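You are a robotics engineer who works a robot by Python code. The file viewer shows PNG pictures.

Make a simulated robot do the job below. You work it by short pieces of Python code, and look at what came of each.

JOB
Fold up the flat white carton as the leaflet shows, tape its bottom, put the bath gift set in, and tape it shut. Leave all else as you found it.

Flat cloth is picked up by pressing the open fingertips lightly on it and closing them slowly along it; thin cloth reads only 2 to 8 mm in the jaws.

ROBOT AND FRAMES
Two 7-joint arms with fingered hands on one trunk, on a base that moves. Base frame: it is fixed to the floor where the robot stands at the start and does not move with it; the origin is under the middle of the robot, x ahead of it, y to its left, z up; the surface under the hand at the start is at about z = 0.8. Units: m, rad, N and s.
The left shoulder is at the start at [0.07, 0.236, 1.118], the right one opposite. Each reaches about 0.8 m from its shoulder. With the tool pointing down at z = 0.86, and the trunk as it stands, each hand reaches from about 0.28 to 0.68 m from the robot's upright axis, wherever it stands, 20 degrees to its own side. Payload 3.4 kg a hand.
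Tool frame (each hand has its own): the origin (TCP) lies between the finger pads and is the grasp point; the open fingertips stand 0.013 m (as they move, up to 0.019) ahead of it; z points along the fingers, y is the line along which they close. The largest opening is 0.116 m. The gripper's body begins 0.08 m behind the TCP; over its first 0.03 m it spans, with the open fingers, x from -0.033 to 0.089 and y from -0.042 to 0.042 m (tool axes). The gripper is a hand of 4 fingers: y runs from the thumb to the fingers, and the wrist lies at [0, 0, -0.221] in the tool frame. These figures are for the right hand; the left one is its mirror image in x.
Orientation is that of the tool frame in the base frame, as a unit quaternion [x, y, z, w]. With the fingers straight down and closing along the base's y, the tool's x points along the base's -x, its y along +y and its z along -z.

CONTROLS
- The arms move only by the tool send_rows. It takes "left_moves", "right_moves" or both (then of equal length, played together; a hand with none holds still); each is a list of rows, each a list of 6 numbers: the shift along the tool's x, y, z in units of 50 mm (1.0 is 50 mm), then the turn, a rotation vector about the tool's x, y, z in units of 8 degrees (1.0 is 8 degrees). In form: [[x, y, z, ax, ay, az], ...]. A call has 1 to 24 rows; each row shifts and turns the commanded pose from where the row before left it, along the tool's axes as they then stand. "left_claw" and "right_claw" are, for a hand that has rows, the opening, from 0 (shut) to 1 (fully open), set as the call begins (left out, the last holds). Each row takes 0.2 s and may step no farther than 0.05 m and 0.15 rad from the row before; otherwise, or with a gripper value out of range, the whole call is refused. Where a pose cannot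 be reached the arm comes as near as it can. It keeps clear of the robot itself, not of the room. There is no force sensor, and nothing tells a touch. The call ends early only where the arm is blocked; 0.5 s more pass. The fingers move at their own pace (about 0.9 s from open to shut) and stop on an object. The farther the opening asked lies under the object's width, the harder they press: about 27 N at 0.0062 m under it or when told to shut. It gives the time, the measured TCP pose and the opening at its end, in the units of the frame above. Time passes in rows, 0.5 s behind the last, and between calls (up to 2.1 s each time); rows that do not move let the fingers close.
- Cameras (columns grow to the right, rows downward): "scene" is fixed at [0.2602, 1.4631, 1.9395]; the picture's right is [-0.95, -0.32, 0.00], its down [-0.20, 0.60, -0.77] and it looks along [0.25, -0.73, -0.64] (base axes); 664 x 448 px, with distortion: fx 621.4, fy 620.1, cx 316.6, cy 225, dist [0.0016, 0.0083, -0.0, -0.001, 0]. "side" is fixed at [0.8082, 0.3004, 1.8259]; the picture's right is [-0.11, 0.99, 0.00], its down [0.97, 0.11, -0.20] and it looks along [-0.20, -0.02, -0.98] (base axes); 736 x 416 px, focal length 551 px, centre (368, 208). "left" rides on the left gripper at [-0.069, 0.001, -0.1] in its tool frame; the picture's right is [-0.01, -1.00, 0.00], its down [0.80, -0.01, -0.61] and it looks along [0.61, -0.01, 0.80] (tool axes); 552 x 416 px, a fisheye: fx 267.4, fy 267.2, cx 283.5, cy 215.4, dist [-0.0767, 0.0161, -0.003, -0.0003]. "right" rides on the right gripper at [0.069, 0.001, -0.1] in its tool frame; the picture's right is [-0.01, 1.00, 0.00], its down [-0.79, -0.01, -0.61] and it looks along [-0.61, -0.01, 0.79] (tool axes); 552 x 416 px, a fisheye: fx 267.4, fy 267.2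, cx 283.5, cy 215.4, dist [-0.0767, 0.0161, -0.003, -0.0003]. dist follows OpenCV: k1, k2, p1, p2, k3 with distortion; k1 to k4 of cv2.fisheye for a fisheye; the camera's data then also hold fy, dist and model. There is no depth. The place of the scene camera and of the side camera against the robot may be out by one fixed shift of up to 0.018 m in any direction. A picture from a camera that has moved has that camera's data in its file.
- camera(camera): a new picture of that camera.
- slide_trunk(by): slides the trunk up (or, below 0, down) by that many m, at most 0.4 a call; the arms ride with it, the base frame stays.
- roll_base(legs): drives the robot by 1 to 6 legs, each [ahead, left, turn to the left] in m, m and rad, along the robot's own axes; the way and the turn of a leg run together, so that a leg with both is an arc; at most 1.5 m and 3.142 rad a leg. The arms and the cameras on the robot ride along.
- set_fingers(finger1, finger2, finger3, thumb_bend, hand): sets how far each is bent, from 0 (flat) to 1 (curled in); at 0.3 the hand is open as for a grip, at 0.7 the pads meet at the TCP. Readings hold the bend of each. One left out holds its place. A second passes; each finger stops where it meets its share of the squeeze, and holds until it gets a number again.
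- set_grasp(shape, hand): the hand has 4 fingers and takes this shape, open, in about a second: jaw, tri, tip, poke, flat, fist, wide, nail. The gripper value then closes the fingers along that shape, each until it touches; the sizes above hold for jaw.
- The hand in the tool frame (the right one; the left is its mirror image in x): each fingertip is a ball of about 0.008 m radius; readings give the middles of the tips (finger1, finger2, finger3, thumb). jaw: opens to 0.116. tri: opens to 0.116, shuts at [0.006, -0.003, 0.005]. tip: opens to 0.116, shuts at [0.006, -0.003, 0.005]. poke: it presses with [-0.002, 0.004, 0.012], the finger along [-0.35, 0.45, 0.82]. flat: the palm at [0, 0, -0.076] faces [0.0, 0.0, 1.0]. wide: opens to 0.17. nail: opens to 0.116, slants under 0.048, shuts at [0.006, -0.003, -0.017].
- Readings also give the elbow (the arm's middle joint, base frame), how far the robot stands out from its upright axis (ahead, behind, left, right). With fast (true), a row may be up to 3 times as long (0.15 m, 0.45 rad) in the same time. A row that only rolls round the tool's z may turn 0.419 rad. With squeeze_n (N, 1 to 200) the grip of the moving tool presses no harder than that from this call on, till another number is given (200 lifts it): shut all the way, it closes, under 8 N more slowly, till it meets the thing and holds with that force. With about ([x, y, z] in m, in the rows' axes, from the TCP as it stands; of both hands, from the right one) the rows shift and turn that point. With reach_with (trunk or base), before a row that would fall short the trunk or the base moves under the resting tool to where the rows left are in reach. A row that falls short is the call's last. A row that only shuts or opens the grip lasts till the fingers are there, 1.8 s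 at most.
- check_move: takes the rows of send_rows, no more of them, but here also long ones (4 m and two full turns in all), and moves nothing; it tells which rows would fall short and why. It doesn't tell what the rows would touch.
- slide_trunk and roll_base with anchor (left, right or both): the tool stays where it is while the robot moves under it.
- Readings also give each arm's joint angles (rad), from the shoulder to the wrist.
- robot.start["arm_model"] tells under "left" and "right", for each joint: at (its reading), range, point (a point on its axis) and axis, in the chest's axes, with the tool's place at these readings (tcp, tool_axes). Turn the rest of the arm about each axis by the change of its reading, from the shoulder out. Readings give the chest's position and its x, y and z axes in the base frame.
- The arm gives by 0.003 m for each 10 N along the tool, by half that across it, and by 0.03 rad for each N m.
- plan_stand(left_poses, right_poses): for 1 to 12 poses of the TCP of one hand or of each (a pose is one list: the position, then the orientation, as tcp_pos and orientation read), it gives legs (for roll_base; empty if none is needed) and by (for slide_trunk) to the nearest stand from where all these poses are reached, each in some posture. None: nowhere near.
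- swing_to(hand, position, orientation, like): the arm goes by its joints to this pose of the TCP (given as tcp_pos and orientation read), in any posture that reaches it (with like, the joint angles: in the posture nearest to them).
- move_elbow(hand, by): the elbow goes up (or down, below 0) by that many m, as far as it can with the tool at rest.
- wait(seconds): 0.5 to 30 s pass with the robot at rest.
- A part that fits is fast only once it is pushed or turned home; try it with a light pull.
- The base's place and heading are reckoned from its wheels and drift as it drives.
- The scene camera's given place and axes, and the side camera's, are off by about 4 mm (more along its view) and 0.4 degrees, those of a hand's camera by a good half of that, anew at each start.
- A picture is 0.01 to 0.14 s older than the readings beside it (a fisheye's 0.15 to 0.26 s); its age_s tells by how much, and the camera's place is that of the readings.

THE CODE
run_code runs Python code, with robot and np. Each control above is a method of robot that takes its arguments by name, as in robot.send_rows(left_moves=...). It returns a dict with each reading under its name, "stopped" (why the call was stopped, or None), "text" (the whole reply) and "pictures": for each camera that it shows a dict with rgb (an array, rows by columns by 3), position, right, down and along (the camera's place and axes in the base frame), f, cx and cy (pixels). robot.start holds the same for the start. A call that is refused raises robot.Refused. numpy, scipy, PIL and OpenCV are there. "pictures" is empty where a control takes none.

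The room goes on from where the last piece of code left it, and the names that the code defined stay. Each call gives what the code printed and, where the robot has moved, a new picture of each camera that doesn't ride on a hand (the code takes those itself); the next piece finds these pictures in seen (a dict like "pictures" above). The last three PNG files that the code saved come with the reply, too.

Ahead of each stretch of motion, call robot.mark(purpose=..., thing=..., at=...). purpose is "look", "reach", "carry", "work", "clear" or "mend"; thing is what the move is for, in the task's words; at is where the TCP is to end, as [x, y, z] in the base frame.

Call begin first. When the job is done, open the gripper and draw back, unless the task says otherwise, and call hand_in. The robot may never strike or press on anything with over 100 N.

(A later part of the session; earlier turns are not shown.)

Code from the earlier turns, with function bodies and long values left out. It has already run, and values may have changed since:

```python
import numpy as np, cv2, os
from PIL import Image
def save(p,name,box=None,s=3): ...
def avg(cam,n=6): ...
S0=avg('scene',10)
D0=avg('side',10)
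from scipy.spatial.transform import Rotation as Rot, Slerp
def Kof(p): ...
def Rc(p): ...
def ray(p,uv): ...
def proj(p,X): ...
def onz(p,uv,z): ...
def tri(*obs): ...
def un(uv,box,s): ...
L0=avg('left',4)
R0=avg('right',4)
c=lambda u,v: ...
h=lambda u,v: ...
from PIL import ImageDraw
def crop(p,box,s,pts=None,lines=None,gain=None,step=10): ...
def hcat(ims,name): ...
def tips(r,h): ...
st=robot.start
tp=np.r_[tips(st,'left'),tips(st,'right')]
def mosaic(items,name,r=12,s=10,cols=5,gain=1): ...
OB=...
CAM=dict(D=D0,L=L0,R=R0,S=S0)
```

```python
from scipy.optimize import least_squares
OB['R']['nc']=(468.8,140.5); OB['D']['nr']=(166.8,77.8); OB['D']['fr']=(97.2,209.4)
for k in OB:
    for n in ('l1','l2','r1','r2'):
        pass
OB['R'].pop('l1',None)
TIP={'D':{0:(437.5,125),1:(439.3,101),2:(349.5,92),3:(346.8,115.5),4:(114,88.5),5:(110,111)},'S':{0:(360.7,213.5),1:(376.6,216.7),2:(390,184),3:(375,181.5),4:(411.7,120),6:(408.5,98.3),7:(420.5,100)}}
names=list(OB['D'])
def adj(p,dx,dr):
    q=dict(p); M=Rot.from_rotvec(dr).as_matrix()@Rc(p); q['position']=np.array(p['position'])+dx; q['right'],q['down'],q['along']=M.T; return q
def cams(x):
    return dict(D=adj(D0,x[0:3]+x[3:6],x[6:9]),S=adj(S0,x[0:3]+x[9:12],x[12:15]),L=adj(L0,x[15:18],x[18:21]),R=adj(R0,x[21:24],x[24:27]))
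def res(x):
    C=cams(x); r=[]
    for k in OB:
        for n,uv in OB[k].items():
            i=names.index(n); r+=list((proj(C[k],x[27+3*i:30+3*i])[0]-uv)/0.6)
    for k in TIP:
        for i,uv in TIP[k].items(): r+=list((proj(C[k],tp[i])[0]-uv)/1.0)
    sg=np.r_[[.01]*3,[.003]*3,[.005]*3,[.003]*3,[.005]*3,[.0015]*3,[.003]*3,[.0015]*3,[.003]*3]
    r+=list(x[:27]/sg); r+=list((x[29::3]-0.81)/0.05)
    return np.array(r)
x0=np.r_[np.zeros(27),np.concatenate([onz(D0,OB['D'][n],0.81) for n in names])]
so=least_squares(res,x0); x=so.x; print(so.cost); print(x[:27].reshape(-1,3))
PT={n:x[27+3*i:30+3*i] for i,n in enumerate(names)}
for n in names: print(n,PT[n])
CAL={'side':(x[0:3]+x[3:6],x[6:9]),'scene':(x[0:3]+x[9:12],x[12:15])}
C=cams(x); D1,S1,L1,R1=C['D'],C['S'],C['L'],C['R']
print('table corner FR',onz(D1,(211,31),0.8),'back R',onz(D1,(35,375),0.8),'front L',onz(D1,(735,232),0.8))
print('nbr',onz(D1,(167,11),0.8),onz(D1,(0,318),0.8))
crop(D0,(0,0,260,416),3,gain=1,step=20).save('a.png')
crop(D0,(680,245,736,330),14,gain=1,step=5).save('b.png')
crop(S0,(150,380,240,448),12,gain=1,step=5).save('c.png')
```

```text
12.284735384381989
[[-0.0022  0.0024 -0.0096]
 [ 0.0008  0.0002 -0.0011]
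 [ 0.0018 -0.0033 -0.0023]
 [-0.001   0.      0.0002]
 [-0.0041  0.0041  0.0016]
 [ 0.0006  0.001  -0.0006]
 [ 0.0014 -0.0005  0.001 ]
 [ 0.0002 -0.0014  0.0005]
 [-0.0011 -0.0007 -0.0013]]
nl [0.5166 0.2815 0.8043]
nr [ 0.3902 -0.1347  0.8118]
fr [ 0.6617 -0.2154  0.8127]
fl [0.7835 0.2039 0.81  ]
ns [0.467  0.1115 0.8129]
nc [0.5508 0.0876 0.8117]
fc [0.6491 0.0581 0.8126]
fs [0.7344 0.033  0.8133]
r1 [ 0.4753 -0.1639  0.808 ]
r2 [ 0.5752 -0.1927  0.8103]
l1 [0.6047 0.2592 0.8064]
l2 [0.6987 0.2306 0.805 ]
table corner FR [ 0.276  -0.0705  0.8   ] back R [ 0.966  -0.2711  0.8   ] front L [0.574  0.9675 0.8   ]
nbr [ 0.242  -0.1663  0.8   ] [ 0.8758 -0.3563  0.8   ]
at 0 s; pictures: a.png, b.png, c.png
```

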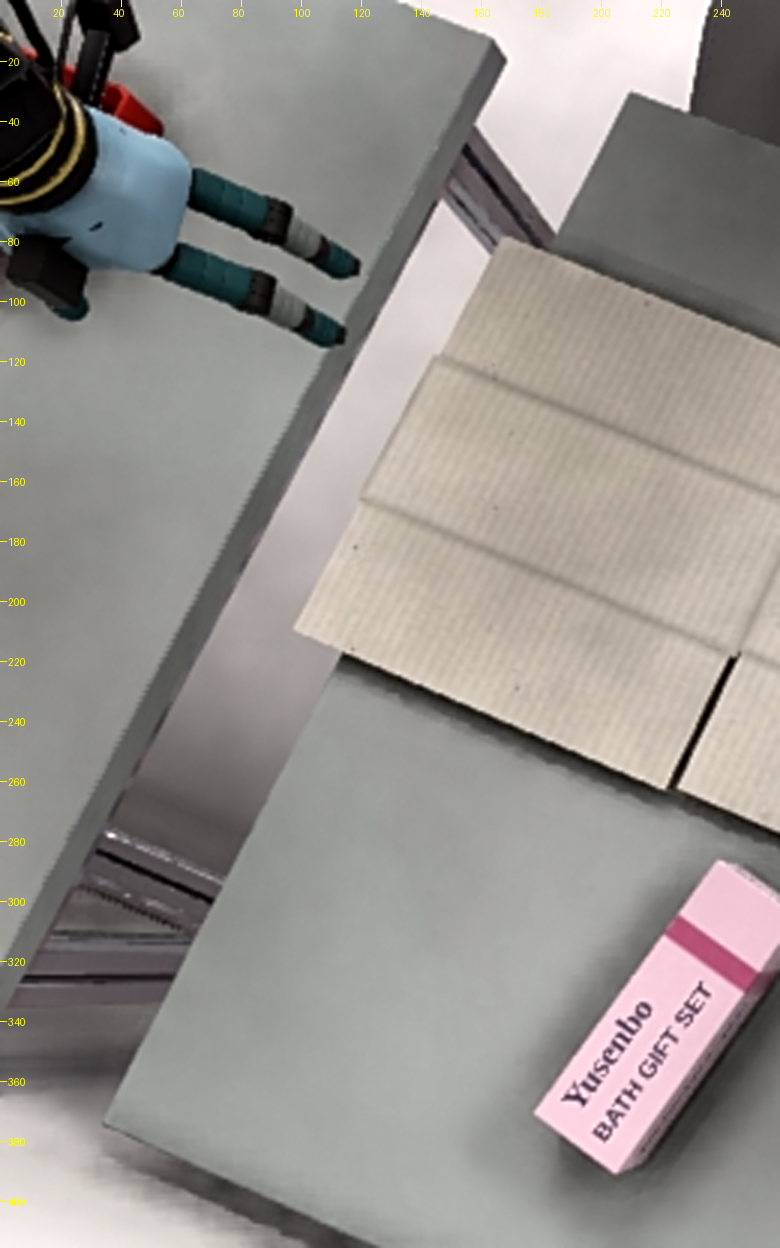

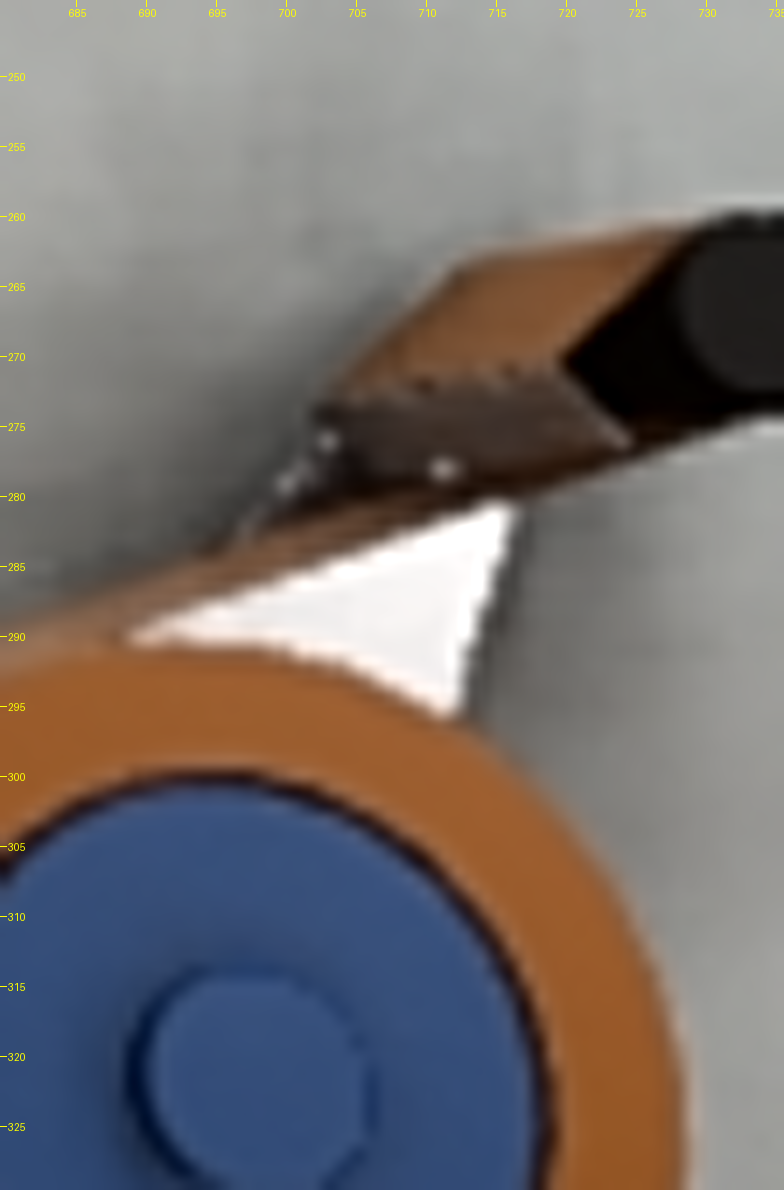

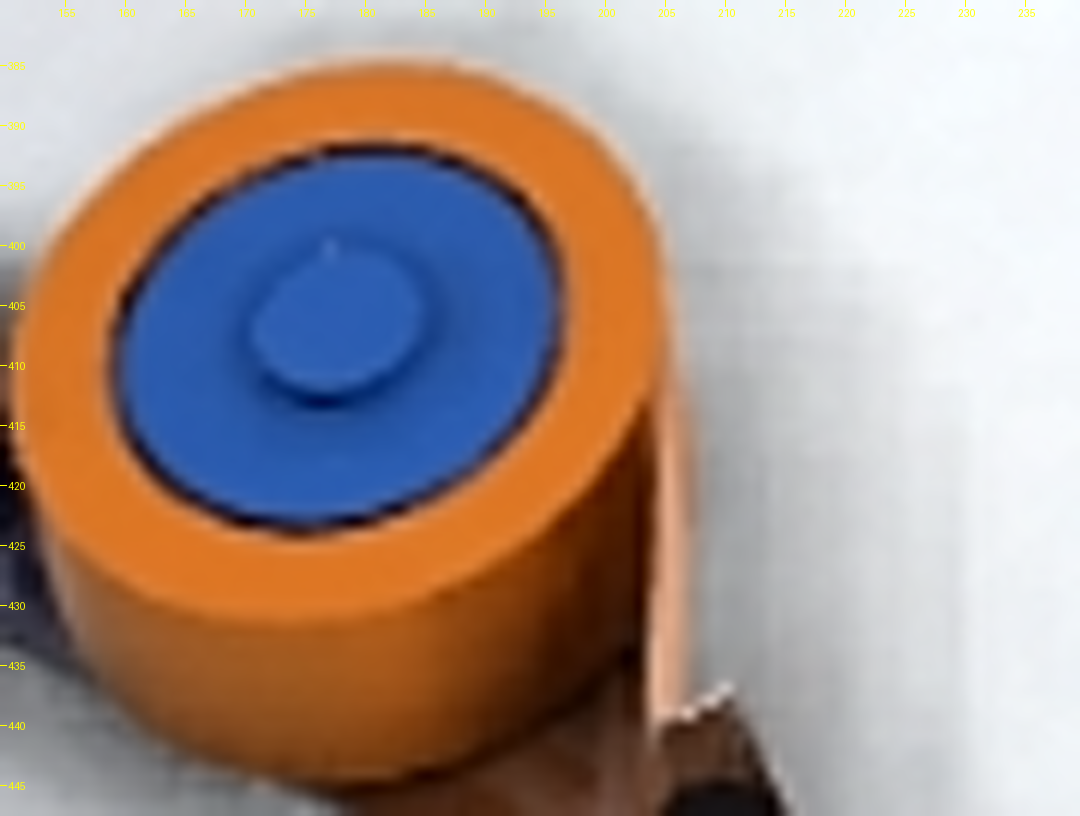

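```python
PSI=np.radians(-16.1); ORG=np.array([0.276,-0.0705,0.8])
RT=Rot.from_euler('z',PSI).as_matrix()
def w2t(p): return (np.array(p,float)-ORG)@RT
def t2w(p): return np.array(p,float)@RT.T+ORG
def camT(p):
    q=dict(p); q['position']=w2t(p['position']); M=RT.T@Rc(p); q['right'],q['down'],q['along']=M.T; return q
DT,ST,LT,RT0=camT(D1),camT(S1),camT(L1),camT(R1)
for n in names: print(n,w2t(PT[n]))
b=lambda u,v:un((u,v),(340,230),4); a=lambda u,v:un((u,v),(110,150),5)
print('leaflet BR',tri((DT,b(220,48)),(ST,a(987,575))));print('leaflet TR',tri((DT,b(82,352)),(ST,a(745,75))));print('leaflet BL',tri((DT,b(1087,418)),(ST,a(417,1100))))
print('leaflet back foot',onz(DT,b(52,440),0))
s5=lambda u,v:un((u,v),(250,120),5)
print('gift top near-right',tri((DT,c(558,795)),(ST,s5(253,338))))
print('gift top near-left',tri((DT,c(657,858)),(ST,s5(177,378))))
print('gift top far-right',tri((DT,c(342,1087)),(ST,s5(68,219))))
print('hub',tri((DT,(698,322.5)),(ST,(177.7,405.5))))
print('table back right',tri((DT,(35,375)),(ST,s5(166,70)),(RT0,h(500,615))))
print('robot',w2t([0,0,0]))
# arm model
AM=robot.start['arm_model']
def fk(hand,q,full=False):
    m=AM[hand]; R=np.eye(3); t=np.zeros(3); pts=[];axs=[]
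    for i in range(7):
        ax=np.array(m['axis'][i]);ax=ax/np.linalg.norm(ax); pt=np.array(m['point'][i])
        pts.append(R@pt+t); axs.append(R@ax)
        Ri=Rot.from_rotvec(ax*(q[i]-m['at'][i])).as_matrix()
        t=t+R@(pt-Ri@pt); R=R@Ri
    p=R@np.array(m['tcp'])+t; Rt=R@Rot.from_matrix(np.array(m['tool_axes']).T).as_matrix()
    return (p,Rt,np.array(pts),np.array(axs)) if full else (p,Rt)
def ik(hand,p,R,q0,it=80):
    rg=np.array(AM[hand]['range']); q=np.array(q0,float); mid=rg.mean(1); w=rg[:,1]-rg[:,0]
    for k in range(it):
        pp,RR,pts,axs=fk(hand,q,True)
        e=np.r_[p-pp,0.3*Rot.from_matrix(R@RR.T).as_rotvec()]
        J=np.r_[np.cross(axs,pp-pts).T,0.3*axs.T]
        Ji=J.T@np.linalg.inv(J@J.T+1e-4*np.eye(6))
        g=-((q-mid)/(w/2))**5*0.15 if k<it-10 else np.zeros(7)
        dq=Ji@e+(np.eye(7)-Ji@J)@g
        dq*=min(1,0.3/max(np.abs(dq).max(),1e-9)); q=np.clip(q+dq,rg[:,0],rg[:,1])
    return q,np.linalg.norm(e),pts[3]
def Rzx(z,x):
    z=np.array(z,float);z/=np.linalg.norm(z);x=np.array(x,float);x=x-z*(x@z);x/=np.linalg.norm(x);return np.c_[x,np.cross(z,x),z]
def Rzy(z,y):
    z=np.array(z,float);z/=np.linalg.norm(z);y=np.array(y,float);y=y-z*(y@z);y/=np.linalg.norm(y);return np.c_[np.cross(y,z),y,z]
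def test(hand,p,R,stand=(-0.29,0.22,0.318),q0=None):
    q,e,el=ik(hand,np.array(p)-np.array(stand),R,AM[hand]['at'] if q0 is None else q0); print(hand,np.round(p,3),'err %.4f'%e,np.round(q,2),'elbow',np.round(el+stand,2)); return q
d=np.radians
def RR_(t): return Rzx([0,np.cos(d(t)),-np.sin(d(t))],[0,0,1] if t<89 else [0,1,0])
def RL_(t): return Rzx([0,-np.cos(d(t)),-np.sin(d(t))],[0,0,-1] if t<89 else [0,1,0])
for zc in (0.318,0.4):
  stand=(-0.29,0.22,zc)
  test('right',[0.27,-0.02,0.01],RR_(40),stand); test('right',[0.16,0.1,0.18],RR_(40),stand); test('right',[0.16,0.09,0.09],RR_(0),stand)
  test('left',[0.27,0.42,0.02],RL_(60),stand); test('left',[0.16,0.37,0.03],RL_(15),stand); test('left',[0.16,0.37,0.09],RL_(0),stand)
```

```text
nl [0.1335 0.4049 0.0043]
nr [ 0.1275 -0.03    0.0118]
fr [ 0.4107 -0.0323  0.0127]
fl [0.4114 0.4044 0.01  ]
ns [0.133  0.2279 0.0129]
nc [0.2202 0.2281 0.0117]
fc [0.3228 0.227  0.0126]
fs [0.4117 0.2266 0.0133]
r1 [ 0.2173 -0.0345  0.008 ]
r2 [ 0.3213 -0.0344  0.0103]
l1 [0.2244 0.4079 0.0064]
l2 [0.3226 0.4065 0.005 ]
leaflet BR (array([0.257 , 0.4993, 0.0066]), array([0.0002, 0.0002]))
leaflet TR (array([0.407 , 0.4956, 0.2631]), array([0.0011, 0.0011]))
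leaflet BL (array([0.2652, 0.9199, 0.006 ]), array([0.0006, 0.0006]))
leaflet back foot [0.4492 0.4953 0.    ]
gift top near-right (array([0.439 , 0.2792, 0.0518]), array([0.0004, 0.0004]))
gift top near-left (array([0.4491, 0.3383, 0.0543]), array([0.0005, 0.0005]))
gift top far-right (array([0.6058, 0.2427, 0.0514]), array([0.0009, 0.0009]))
hub (array([0.197 , 1.0282, 0.058 ]), array([0.0009, 0.0009]))
table back right (array([ 0.7197, -0.0035, -0.0046]), array([0.0003, 0.0016, 0.0019]))
robot [-0.2847 -0.0088 -0.8   ]
right [ 0.27 -0.02  0.01] err 0.0000 [ 1.35  0.76 -1.81  0.86 -0.5   1.26  2.88] elbow [-0.01 -0.19  0.26]
right [0.16 0.1  0.18] err 0.0828 [ 2.45  0.83 -2.57  1.89 -0.07  0.8   3.  ] elbow [-0.08 -0.21  0.45]
right [0.16 0.09 0.09] err 0.0000 [ 1.09  1.05 -1.65  1.51  0.04  1.12  2.58] elbow [-0.08 -0.24  0.24]
left [0.27 0.42 0.02] err 0.0000 [ 1.13  0.74 -1.18  1.19 -1.4   1.34 -2.82] elbow [-0.02  0.62  0.24]
left [0.16 0.37 0.03] err 0.0136 [ 0.21  0.47 -0.07  1.48 -1.36  1.57 -3.  ] elbow [-0.14  0.58  0.09]
left [0.16 0.37 0.09] err 0.0017 [ 0.21  0.38  0.04  1.47 -1.2   1.65 -3.  ] elbow [-0.14  0.56  0.08]
right [ 0.27 -0.02  0.01] err 0.0000 [ 1.05  0.47 -1.25  0.32 -0.93  1.43  2.72] elbow [ 0.   -0.12  0.28]
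right [0.16 0.1  0.18] err 0.0101 [ 2.16  0.86 -2.57  1.84 -0.15  0.69  3.  ] elbow [-0.05 -0.21  0.49]
right [0.16 0.09 0.09] err 0.0000 [ 0.87  0.87 -1.54  1.22 -0.02  1.22  2.47] elbow [-0.07 -0.21  0.27]
left [0.27 0.42 0.02] err 0.0000 [ 1.    0.64 -1.16  1.   -1.45  1.24 -2.97] elbow [-0.02  0.6   0.28]
left [0.16 0.37 0.03] err 0.0898 [ 0.24  0.34 -0.03  1.18 -1.51  1.63 -3.  ] elbow [-0.13  0.55  0.16]
left [0.16 0.37 0.09] err 0.0734 [ 0.25  0.2   0.18  1.18 -1.45  1.81 -3.  ] elbow [-0.13  0.52  0.15]
at 0 s; pictures: none, as the robot has not moved
```

```python
import pickle
REG={'R':RT.copy(),'o':ORG.copy()}   # odom = R@table+o
def t2o(p): return np.array(p,float)@REG['R'].T+REG['o']
def o2t(p): return (np.array(p,float)-REG['o'])@REG['R']
LAST=dict(robot.start); CMD={}
def meas(h,r=None):
    r=r or LAST; return o2t(r[h+'_tcp_pos']),REG['R'].T@Rot.from_quat(r[h+'_orientation']).as_matrix()
def mtips(h):
    p,R=meas(h); return p+np.array(LAST[h+'_fingertips'])@R.T
def sync(hs=('left','right')):
    for h_ in hs: CMD[h_]=(np.array(LAST[h_+'_tcp_pos'],float),Rot.from_quat(LAST[h_+'_orientation']).as_matrix())
def cmd(h): return o2t(CMD[h][0]),REG['R'].T@CMD[h][1]
def upd(r):
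    LAST.update({k:v for k,v in r.items() if k!='pictures'}); return r
def rep(hs=('left','right')):
    for h_ in hs:
        p,R=meas(h_);pc,Rc_=cmd(h_)
        print(h_,'tcp',p,'err mm',np.round((p-pc)*1000,1),'rot deg',np.round(np.degrees(Rot.from_matrix(R@Rc_.T).as_rotvec()),1),'gap',LAST[h_+'_finger_gap'],'q',np.round(LAST[h_+'_joint angles'],2),'elbow',np.round(o2t(LAST[h_+'_elbow']),2))
    print('t',LAST['time_s'],'stopped',LAST['stopped'],'base',np.round(o2t(list(LAST['robot x, y, heading'][:2])+[0.8])[:2],3),'chest z',round(LAST['chest position'][2]-0.8,3))
def shot(cam,n=3):
    p=avg(cam,n)
    if cam in CAL: return camT(adj(p,*CAL[cam]))
    q=dict(p); q['position']=o2t(p['position']); M=REG['R'].T@Rc(p); q['right'],q['down'],q['along']=M.T; return q
def mark(purpose,thing,p): robot.mark(purpose=purpose,thing=thing,at=[float(v) for v in t2o(p)])
def leg_to(X,Y,hd=0.0):
    x,y,th=LAST['robot x, y, heading']; tg=t2o([X,Y,0])[:2]; ps=np.arctan2(REG['R'][1,0],REG['R'][0,0])+hd
    dth=ps-th; c_,s_=np.cos(th),np.sin(th); dl=np.array([[c_,s_],[-s_,c_]])@(tg-[x,y])
    V=np.eye(2) if abs(dth)<1e-4 else np.array([[np.sin(dth),-(1-np.cos(dth))],[1-np.cos(dth),np.sin(dth)]])/dth
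    v=np.linalg.solve(V,dl); return [float(v[0]),float(v[1]),float(dth)]
lg=leg_to(-0.29,0.24); print(lg)
mark('reach','flat white carton',[0.21,0.53,0.25])
r=upd(robot.roll_base(legs=[lg])); print(r['text']); sync(); rep()
Lp,Rp,Dp,Sp=[shot(k) for k in ('left','right','side','scene')]
PTT={n:w2t(PT[n]) for n in names}; A_=np.array(list(PTT.values()))
hcat([crop(Lp,(0,0,552,416),1.5,A_,step=50),crop(Rp,(0,0,552,416),1.5,A_,step=50)],'a.png')
```

```text
[0.027094103457030845, 0.24685115993845297, -0.28399800957108706]
time_s: 2.3
left_tcp_pos: [0.6289, 0.3949, 1.0512]
left_orientation: [0.146, 0.989, -0.001, -0.002]
left_finger_gap: 0.1156
left_shape: jaw
left_bend: [0.3, 0.3, 0.3, 0.3]
left_fingertips: [[-0.0186, 0.0665, 0.0051], [0.019, 0.0664, 0.0048], [0.0189, -0.0659, 0.0047], [-0.019, -0.0655, 0.0041]]
left_joint angles: [1.646, 0.929, -1.19, 1.518, -1.546, 2.012, -0.967]
left_elbow: [0.4306, 0.5922, 1.1457]
right_tcp_pos: [0.5082, -0.0885, 1.0235]
right_orientation: [0.146, 0.989, 0.0, -0.001]
right_finger_gap: 0.1156
right_shape: jaw
right_bend: [0.3, 0.3, 0.3, 0.3]
right_fingertips: [[0.019, 0.0648, 0.0047], [-0.0182, 0.0659, 0.0047], [-0.0184, -0.0661, 0.0053], [0.0185, -0.0658, 0.0045]]
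right_joint angles: [1.52, 0.607, -1.093, 1.461, -1.67, 2.012, 2.391]
right_elbow: [0.2516, -0.2003, 1.1201]
trunk travel left (down, up): [-0.625, 0.315]
robot x, y, heading: [0.0654, 0.2445, -0.296]
stands out: [0.595, 0.263, 0.512, 0.447]
chest position: [0.0662, 0.2428, 1.1177]
chest axes: [[0.9575, -0.2886, -0.0033], [0.2886, 0.9575, -0.001], [0.0034, 0.0, 1.0]]
left tcp [0.21   0.545  0.2512] err mm [0. 0. 0.] rot deg [0. 0. 0.] gap 0.1156 q [ 1.65  0.93 -1.19  1.52 -1.55  2.01 -0.97] elbow [-0.04  0.68  0.35]
right tcp [0.2281 0.0471 0.2235] err mm [0. 0. 0.] rot deg [0. 0. 0.] gap 0.1156 q [ 1.52  0.61 -1.09  1.46 -1.67  2.01  2.39] elbow [ 0.01 -0.13  0.32]
t 2.3 stopped None base [-0.29   0.244] chest z 0.318
at 2 s; pictures: scene, side, a.png
```

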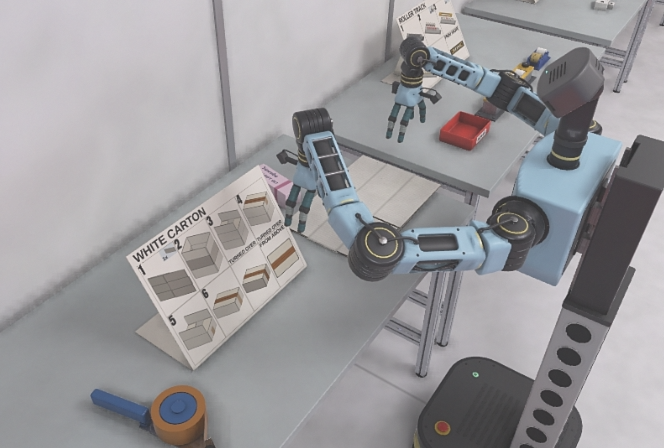

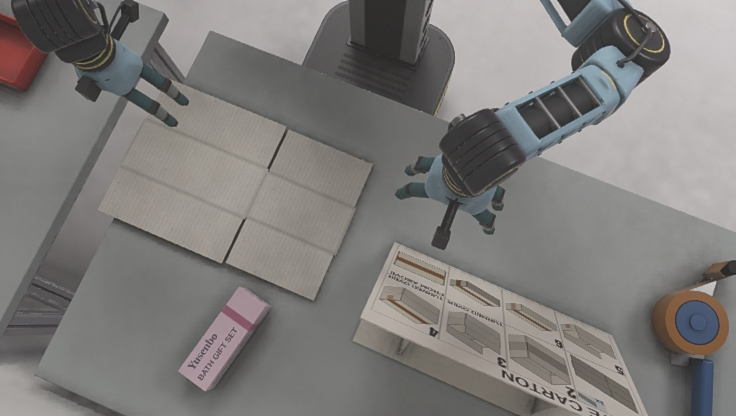

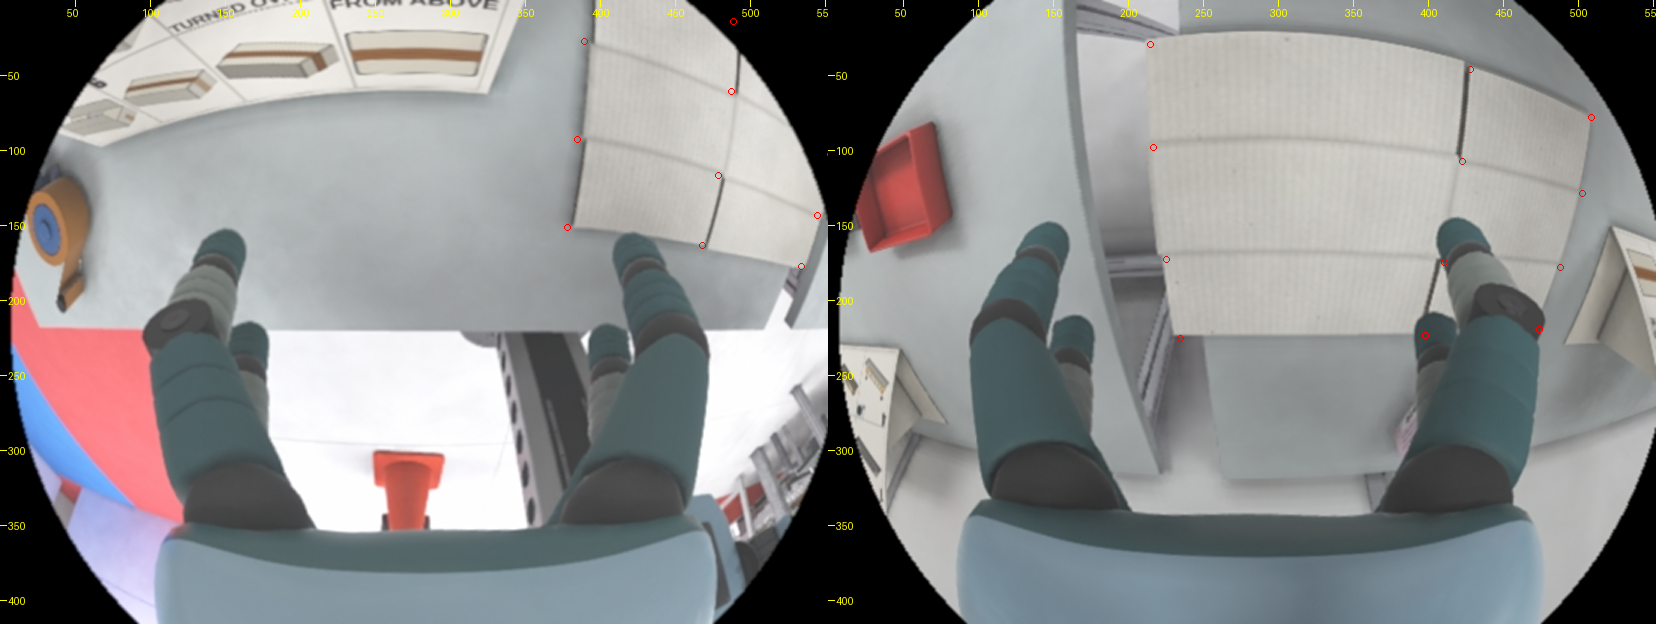

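```python
k15=lambda u,v:un((u,v),(0,0),1.5)
o2={'L':dict(nl=k15(574,226),ns=k15(706,247),nc=k15(722,177),fc=k15(736,93),l1=k15(584,139),l2=k15(591,42),nr=k15(805,268)),
'R':dict(nr=k15(1147-828,40),fr=k15(1175-828,335),ns=k15(1466-828,64),nc=k15(1458-828,157),fc=k15(1440-828,260),nl=k15(1589-828,114),r1=k15(1148-828,143),r2=k15(1160-828,256))}
mosaic([(dict(L=Lp,R=Rp)[k],uv,k+n) for k in 'LR' for n,uv in o2[k].items()],'a.png')
crop(Lp,(20,0,350,110),4,gain=1,step=20).save('b.png')
crop(Lp,(0,100,80,220),8,gain=1,step=20).save('c.png')
```

```text
at 2 s; pictures: a.png, b.png, c.png
```

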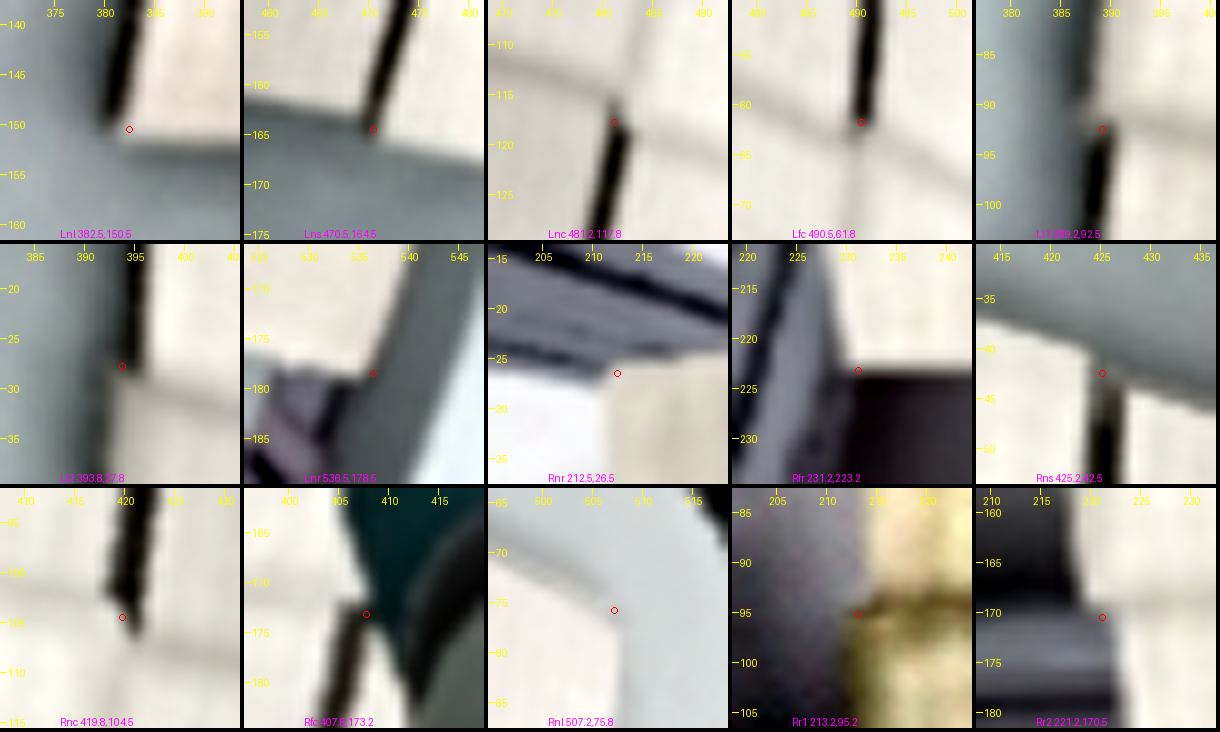

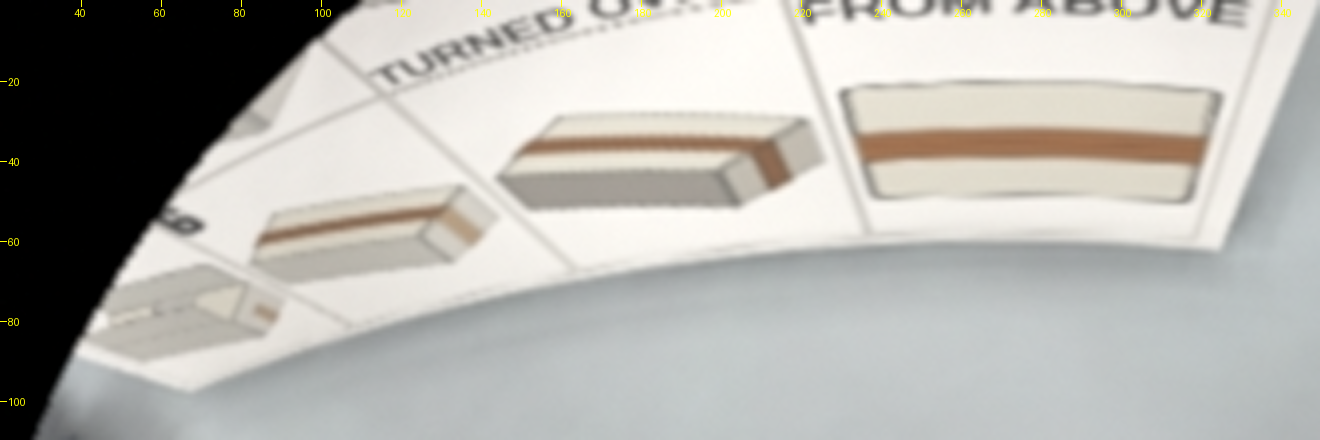

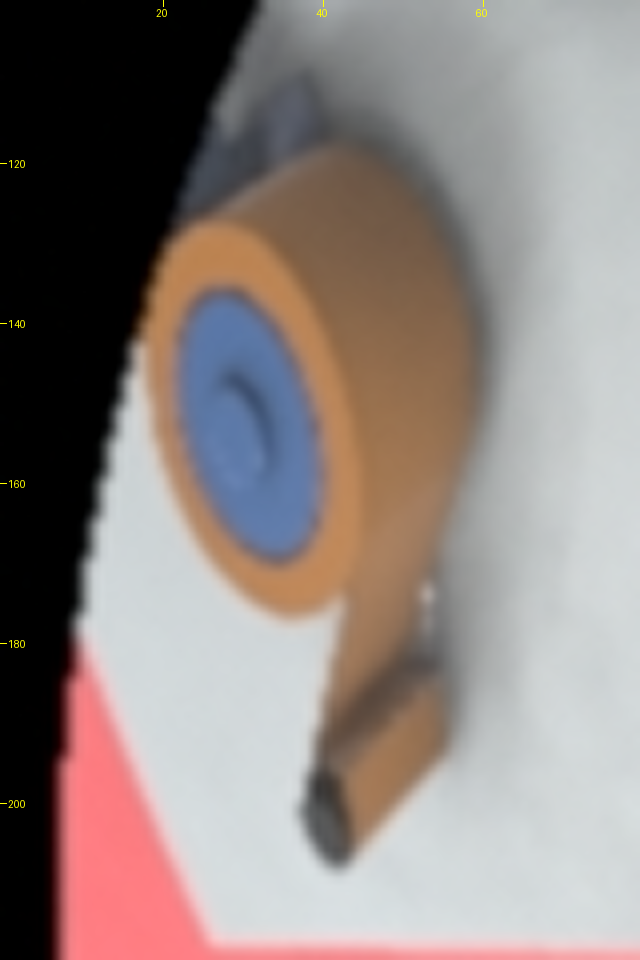

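```python
o2['L']['nl']=(382.0,150.5);o2['R']['nr']=(211.5,26.8);o2['R']['fr']=(230.3,222.6);o2['R']['nl']=(507.8,77);o2['R']['nc']=(420.2,104.5);o2['R']['fc']=(406.8,173)
def reg_fit(obs,dz=False):
    # obs: (picture in present table frame, uv, true table point); finds where the true table sits in the present one
    def f(x):
        Rz=Rot.from_euler('z',x[2]).as_matrix()
        return np.concatenate([proj(p,Rz@np.array(X)+[x[0],x[1],x[3] if dz else 0])[0]-uv for p,uv,X in obs])
    s=least_squares(f,np.zeros(4),loss='soft_l1'); print('fit',s.x,'rms',np.sqrt(np.mean(s.fun**2))); return s.x
def reg_apply(x):
    REG['o']=REG['o']+REG['R']@np.array([x[0],x[1],0]); REG['R']=REG['R']@Rot.from_euler('z',x[2]).as_matrix()
obs=[(dict(L=Lp,R=Rp)[k],uv,PTT[n]) for k in 'LR' for n,uv in o2[k].items()]
reg_fit(obs,True); reg_fit([o for o in obs if o[0] is Lp],True); reg_fit([o for o in obs if o[0] is Rp],True)
x=reg_fit(obs); reg_apply(x); rep()
# motion helpers
def rows_from(h,poses):
    p,R=CMD[h]; rows=[]
    for pt,Rt in poses:
        pn,Rn=t2o(pt),REG['R']@Rt
        rows.append([float(v) for v in np.r_[R.T@(pn-p)/0.05,Rot.from_matrix(R.T@Rn).as_rotvec()/np.radians(8)]]); p,R=pn,Rn
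    return rows
def ease(n): t=np.arange(1,n+1)/n; return t-np.sin(2*np.pi*t)/(2*np.pi)*0.6
def path(h,wps,n=None,v=0.035,w=0.11,start=None,smooth=True):
    from scipy.interpolate import PchipInterpolator
    P_=[start or cmd(h)]+[(np.array(a,float),b) for a,b in wps]
    ln=[max(np.linalg.norm(P_[i+1][0]-P_[i][0])/v,Rot.from_matrix(P_[i][1].T@P_[i+1][1]).magnitude()/w,1e-3) for i in range(len(P_)-1)]
    s=np.r_[0,np.cumsum(ln)]
    if n is None: n=max(2,int(np.ceil(s[-1]*1.2)))
    u=np.clip(ease(n)*s[-1],0,s[-1]); X=np.array([a for a,b in P_])
    pos=PchipInterpolator(s,X)(u) if smooth else np.array([np.interp(u,s,X[:,i]) for i in range(3)]).T
    Rs=Slerp(s,Rot.from_matrix(np.array([b for a,b in P_])))(u).as_matrix()
    return list(zip(pos,Rs))
def chk(left=None,right=None):
    kw={}
    for h_,ps in (('left',left),('right',right)):
        if ps is not None:
            if len(ps)>24: ps=[ps[i] for i in np.round(np.linspace(0,len(ps)-1,24)).astype(int)]
            kw[h_+'_moves']=rows_from(h_,ps)
    r=robot.check_move(**kw); print(r['text']); return r
def run(left=None,right=None,lc=None,rc=None,quiet=False,**kw):
    n=max(len(x) for x in (left,right) if x is not None)
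    if left is not None: left=list(left)+[left[-1]]*(n-len(left))
    if right is not None: right=list(right)+[right[-1]]*(n-len(right))
    k=int(np.ceil(n/24)); cuts=np.round(np.linspace(0,n,k+1)).astype(int)
    for i in range(k):
        a_={}; sl=slice(cuts[i],cuts[i+1])
        for h_,ps,cl in (('left',left,lc),('right',right,rc)):
            if ps is not None:
                a_[h_+'_moves']=rows_from(h_,ps[sl])
                if cl is not None and i==0: a_[h_+'_claw']=float(cl)
        r=upd(robot.send_rows(**a_,**kw))
        for h_,ps in (('left',left),('right',right)):
            if ps is not None: CMD[h_]=(t2o(ps[sl][-1][0]),REG['R']@ps[sl][-1][1])
        if r['stopped']:
            print('STOPPED',r['text']); rep(); return r
    if not quiet: rep([h_ for h_,ps in (('left',left),('right',right)) if ps is not None])
    return r
def Rx(a): return Rot.from_euler('x',a,degrees=True).as_matrix()
def Ry(a): return Rot.from_euler('y',a,degrees=True).as_matrix()
def Rz(a): return Rot.from_euler('z',a,degrees=True).as_matrix()
# hands pointing inward, pitched t below level, camera toward the robot
def HR(t): return Rzx([0,np.cos(d(t)),-np.sin(d(t))],[-1,0,0])
def HL(t): return Rzx([0,-np.cos(d(t)),-np.sin(d(t))],[1,0,0])
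def HLf(t): return Rzx([0,-np.cos(d(t)),-np.sin(d(t))],[-1,0,0])
stand=(-0.29,0.244,0.318)
for nm,H_ in (('near',HL),('far',HLf)):
  print(nm)
  q=np.array(LAST['left_joint angles']); 
  if nm=='near': q[6]+=np.pi
  for p_,R_ in (([0.26,0.42,0.012],Ry(-15)@H_(55)),([0.27,0.40,0.18],H_(45)),([0.17,0.40,0.18],H_(45)),([0.08,0.38,0.14],Ry(-90)@H_(45)),([0.16,0.4,0.14],Ry(-90)@H_(0))): q=test('left',p_,R_,stand,q)
q=LAST['right_joint angles']
for p_,R_ in (([0.27,-0.02,0.012],HR(65)),([0.27,0.15,0.18],HR(45)),([0.17,0.15,0.18],HR(45)),([0.08,0.12,0.14],Ry(-90)@HR(45)),([0.16,0.1,0.14],Ry(-90)@HR(0))): q=test('right',p_,R_,stand,q)
```

```text
fit [-0.0038 -0.0032 -0.0099 -0.0004] rms 0.8277067116571272
fit [-0.0006 -0.005  -0.0045  0.0013] rms 0.38597537333053844
fit [-0.0042 -0.0033 -0.0067 -0.0008] rms 0.5015426870602914
fit [-0.0038 -0.0032 -0.0101  0.    ] rms 0.830996446945059
left tcp [0.2083 0.5503 0.2512] err mm [0. 0. 0.] rot deg [0. 0. 0.] gap 0.1156 q [ 1.65  0.93 -1.19  1.52 -1.55  2.01 -0.97] elbow [-0.04  0.68  0.35]
right tcp [0.2314 0.0526 0.2235] err mm [0. 0. 0.] rot deg [0. 0. 0.] gap 0.1156 q [ 1.52  0.61 -1.09  1.46 -1.67  2.01  2.39] elbow [ 0.02 -0.13  0.32]
t 2.3 stopped None base [-0.288  0.245] chest z 0.318
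near
left [0.26  0.42  0.012] err 0.0000 [ 1.05  0.92 -1.25  1.51 -1.39  0.96  1.86] elbow [-0.06  0.68  0.23]
left [0.27 0.4  0.18] err 0.0000 [ 1.49  0.81 -1.39  1.26 -0.94  1.34  1.96] elbow [-0.02  0.66  0.31]
left [0.17 0.4  0.18] err 0.0000 [ 1.48  1.15 -1.42  1.81 -0.94  1.19  2.13] elbow [-0.09  0.72  0.31]
left [0.08 0.38 0.14] err 0.0000 [ 0.62  1.61 -1.5   2.5  -1.74 -0.59  1.07] elbow [-0.21  0.75  0.31]
left [0.16 0.4  0.14] err 0.0000 [ 1.72  1.06 -2.35  1.59 -2.76 -1.2   2.44] elbow [-0.07  0.71  0.32]
far
left [0.26  0.42  0.012] err 0.0000 [ 1.02  0.92 -1.22  1.51 -1.41  0.97 -1.28] elbow [-0.06  0.68  0.23]
left [0.27 0.4  0.18] err 0.0000 [ 1.43  0.81 -1.3   1.26 -1.    1.37 -1.16] elbow [-0.01  0.66  0.3 ]
left [0.17 0.4  0.18] err 0.0000 [ 1.35  1.14 -1.25  1.81 -0.99  1.23 -0.98] elbow [-0.09  0.72  0.3 ]
left [0.08 0.38 0.14] err 0.0000 [ 0.6   1.61 -1.48  2.5  -1.74 -0.59 -2.07] elbow [-0.21  0.75  0.31]
left [0.16 0.4  0.14] err 0.0000 [ 1.64  1.09 -2.24  1.59 -2.82 -1.18 -0.66] elbow [-0.08  0.71  0.31]
right [ 0.27  -0.02   0.012] err 0.0000 [ 1.23  0.82 -1.35  1.12 -1.34  1.34  1.79] elbow [-0.03 -0.17  0.26]
right [0.27 0.15 0.18] err 0.0000 [ 1.51  0.71 -1.42  1.3  -0.97  1.24  2.07] elbow [ 0.   -0.15  0.31]
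right [0.17 0.15 0.18] err 0.0000 [ 1.56  1.02 -1.5   1.85 -0.98  1.07  2.27] elbow [-0.06 -0.21  0.32]
right [0.08 0.12 0.14] err 0.0000 [ 0.76  1.57 -1.64  2.51 -1.66 -0.58  0.97] elbow [-0.2  -0.27  0.29]
right [0.16 0.1  0.14] err 0.0000 [ 1.72  1.03 -2.35  1.61 -2.74 -1.16  2.42] elbow [-0.06 -0.22  0.32]
at 2 s; pictures: none, as the robot has not moved
```

```python
RLs=Ry(-5)@HL(60)
p0,R0_=cmd('left')
pl=path('left',[([0.20,0.49,0.19],Rx(-8)@Rz(-60)@R0_),([0.22,0.45,0.12],Rx(-18)@Rz(-125)@R0_),([0.253,0.428,0.05],RLs)],w=0.13)
pr=path('right',[([0.255,-0.02,0.11],HR(73)),([0.257,-0.04,0.055],HR(65))],n=len(pl))
print(len(pl)); r=chk(pl,pr)
print(max(np.linalg.norm(x[3:])*8 for x in rows_from('left',pl)))
```

```text
30
left hand would fall short: row 15, 16, 17, 18, 19, 20, 21, 22, 23, 24 (row 15: joint 7 at its end (1 is at the shoulder); short by 0.009 m and 0.122 rad; another posture of the arm reaches the last pose; with reach_with the robot looks for a place from which the rows are in reach)
left fingertips at the last pose, as now bent (base frame): [[0.598, 0.213, 0.876], [0.635, 0.202, 0.88], [0.673, 0.31, 0.814], [0.637, 0.321, 0.811]]
right fingertips at the last pose, as now bent (base frame): [[0.503, -0.119, 0.879], [0.54, -0.13, 0.879], [0.506, -0.245, 0.823], [0.469, -0.234, 0.823]]
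9.810025467431792
at 2 s; pictures: scene, side
```

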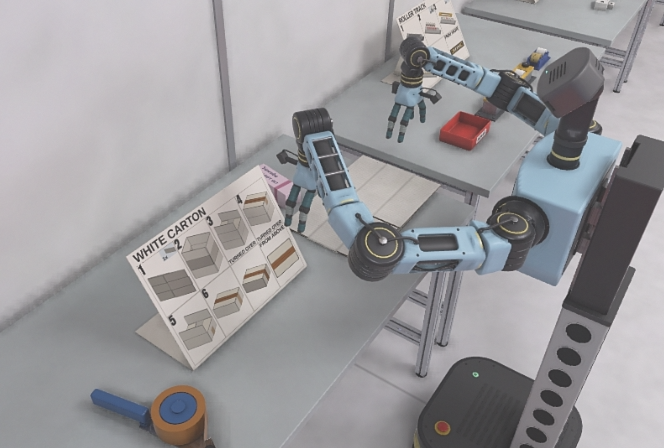

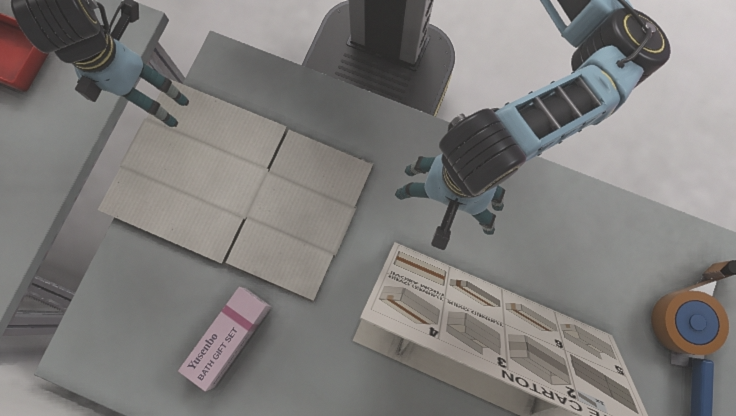

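```python
pl=path('left',[([0.19,0.50,0.19],Rx(-6)@Rz(60)@R0_),([0.21,0.455,0.12],Rx(-14)@Rz(125)@R0_),([0.253,0.428,0.05],RLs)],w=0.125)
pr=path('right',[([0.255,-0.02,0.11],HR(73)),([0.257,-0.04,0.055],HR(65))],n=len(pl))
print(len(pl),max(np.linalg.norm(x[3:])*8 for x in rows_from('left',pl))); r=chk(pl,pr)
if 'short' not in r['text'].replace('would fall short','SHORT') and 'would fall short' not in r['text'] or 'no row' in r['text']:
    mark('reach','flat white carton, folded edges',[0.253,0.428,0.05])
    run(pl,pr,lc=0.0,rc=0.29)
    Lp,Rp,Dp,Sp=[shot(k) for k in ('left','right','side','scene')]
    hcat([crop(Lp,(0,0,552,416),1.5,np.r_[A_,mtips('left')],step=50),crop(Rp,(0,0,552,416),1.5,np.r_[A_,mtips('right')],step=50)],'a.png')
    print(mtips('left'),mtips('right'))
```

```text
31 9.350535956175337
every row is in reach
left fingertips at the last pose, as now bent (base frame): [[0.598, 0.213, 0.876], [0.634, 0.202, 0.88], [0.673, 0.31, 0.814], [0.636, 0.321, 0.811]]
right fingertips at the last pose, as now bent (base frame): [[0.504, -0.119, 0.879], [0.54, -0.13, 0.879], [0.506, -0.245, 0.823], [0.469, -0.234, 0.823]]
Traceback (most recent call last):
  File "code12", line 7, in <module>
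    run(pl,pr,lc=0.0,rc=0.29)
    ~~~^^^^^^^^^^^^^^^^^^^^^^
  File "code10", line 50, in run
    r=upd(robot.send_rows(**a_,**kw))
          ~~~~~~~~~~~~~~~^^^^^^^^^^^
Refused: row 13 steps farther than a row can; nothing moved
at 2 s; pictures: scene, side
```

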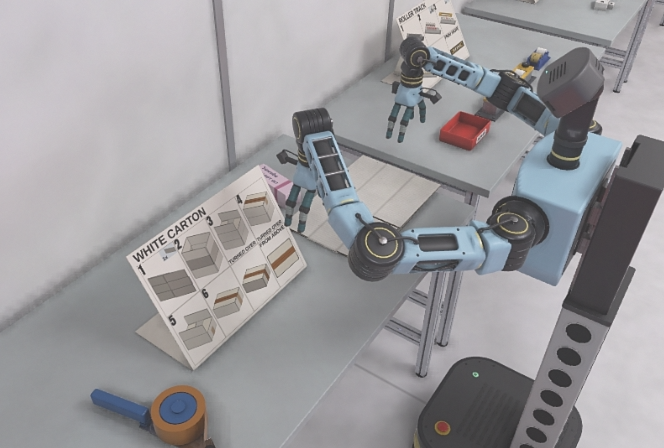

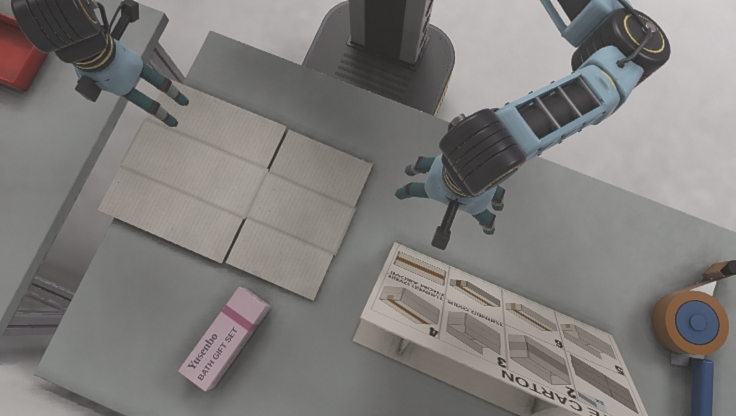

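```python
def ease(n,k=2.5):
    i=np.arange(n)+.5; w=np.minimum(1,np.minimum(i/k,(n-i)/k)); return np.cumsum(w)/w.sum()
def path(h,wps,n=None,v=0.035,w=0.135,start=None,smooth=True):
    from scipy.interpolate import PchipInterpolator
    P_=[start or cmd(h)]+[(np.array(a,float),b) for a,b in wps]
    ln=[max(np.linalg.norm(P_[i+1][0]-P_[i][0])/v,Rot.from_matrix(P_[i][1].T@P_[i+1][1]).magnitude()/w,1e-3) for i in range(len(P_)-1)]
    s=np.r_[0,np.cumsum(ln)]
    if n is None: n=int(np.ceil(s[-1]+2.5))
    u=np.clip(ease(n)*s[-1],0,s[-1]); X=np.array([a for a,b in P_])
    pos=PchipInterpolator(s,X)(u) if smooth else np.array([np.interp(u,s,X[:,i]) for i in range(3)]).T
    Rs=Slerp(s,Rot.from_matrix(np.array([b for a,b in P_])))(u).as_matrix()
    return list(zip(pos,Rs))
def path2(wl,wr,**kw):
    n=max(len(path('left',wl,**kw)),len(path('right',wr,**kw))); return path('left',wl,n=n,**kw),path('right',wr,n=n,**kw)
def ok(left=None,right=None):
    for h_,ps in (('left',left),('right',right)):
        if ps is not None:
            rw=np.array(rows_from(h_,ps)); a_,b_=np.linalg.norm(rw[:,:3],axis=1).max(),np.linalg.norm(rw[:,3:],axis=1).max()*np.radians(8)
            if a_>1 or b_>0.15: print('row too long',h_,a_,b_); return False
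    kw={}
    for h_,ps in (('left',left),('right',right)):
        if ps is not None:
            if len(ps)>24: ps=[ps[i] for i in np.round(np.linspace(0,len(ps)-1,24)).astype(int)]
            kw[h_+'_moves']=rows_from(h_,ps)
    if len(kw)==2:
        n=max(len(v) for v in kw.values()); kw={k:v+[[0.]*6]*(n-len(v)) for k,v in kw.items()}
    t=robot.check_move(**kw)['text']; good='every row is in reach' in t
    if not good: print(t)
    return good
def hands(name='a.png',pts=None,s=1.5,lines=None):
    global Lp,Rp,Dp,Sp
    Lp,Rp,Dp,Sp=[shot(k) for k in ('left','right','side','scene')]
    hcat([crop(Lp,(0,0,552,416),s,pts,lines,step=50),crop(Rp,(0,0,552,416),s,pts,lines,step=50)],name)
pl,pr=path2([([0.19,0.50,0.19],Rx(-6)@Rz(60)@R0_),([0.21,0.455,0.12],Rx(-14)@Rz(125)@R0_),([0.253,0.428,0.05],RLs)],[([0.255,-0.02,0.11],HR(73)),([0.257,-0.04,0.055],HR(65))])
if ok(pl,pr):
    mark('reach','flat white carton, folded edges',[0.253,0.428,0.05])
    run(pl,pr,lc=0.0,rc=0.29)
    hands(pts=np.r_[A_,mtips('left'),mtips('right')])
    print(mtips('left'),mtips('right'))
```

```text
left tcp [0.2526 0.4257 0.0511] err mm [-0.4 -2.3  1.1] rot deg [ 0.  -0.1  0. ] gap 0.0001 q [ 1.33  0.92 -1.48  1.49 -1.28  1.12  2.  ] elbow [-0.04  0.68  0.28]
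right tcp [ 0.2555 -0.0407  0.0547] err mm [-1.5 -0.7 -0.3] rot deg [-0.4 -0.1  0.3] gap 0.033 q [ 1.19  0.93 -1.2   1.27 -1.39  1.44  1.84] elbow [-0.04 -0.19  0.27]
t 9.5 stopped None base [-0.288  0.245] chest z 0.325
[[0.2334 0.4181 0.0497]
 [0.2718 0.4194 0.0518]
 [0.2719 0.4282 0.0469]
 [0.234  0.4254 0.0444]] [[ 0.2365 -0.0168  0.0612]
 [ 0.2734 -0.0155  0.0607]
 [ 0.2742 -0.0619  0.0404]
 [ 0.2372 -0.0617  0.0395]]
at 10 s; pictures: scene, side, a.png
```

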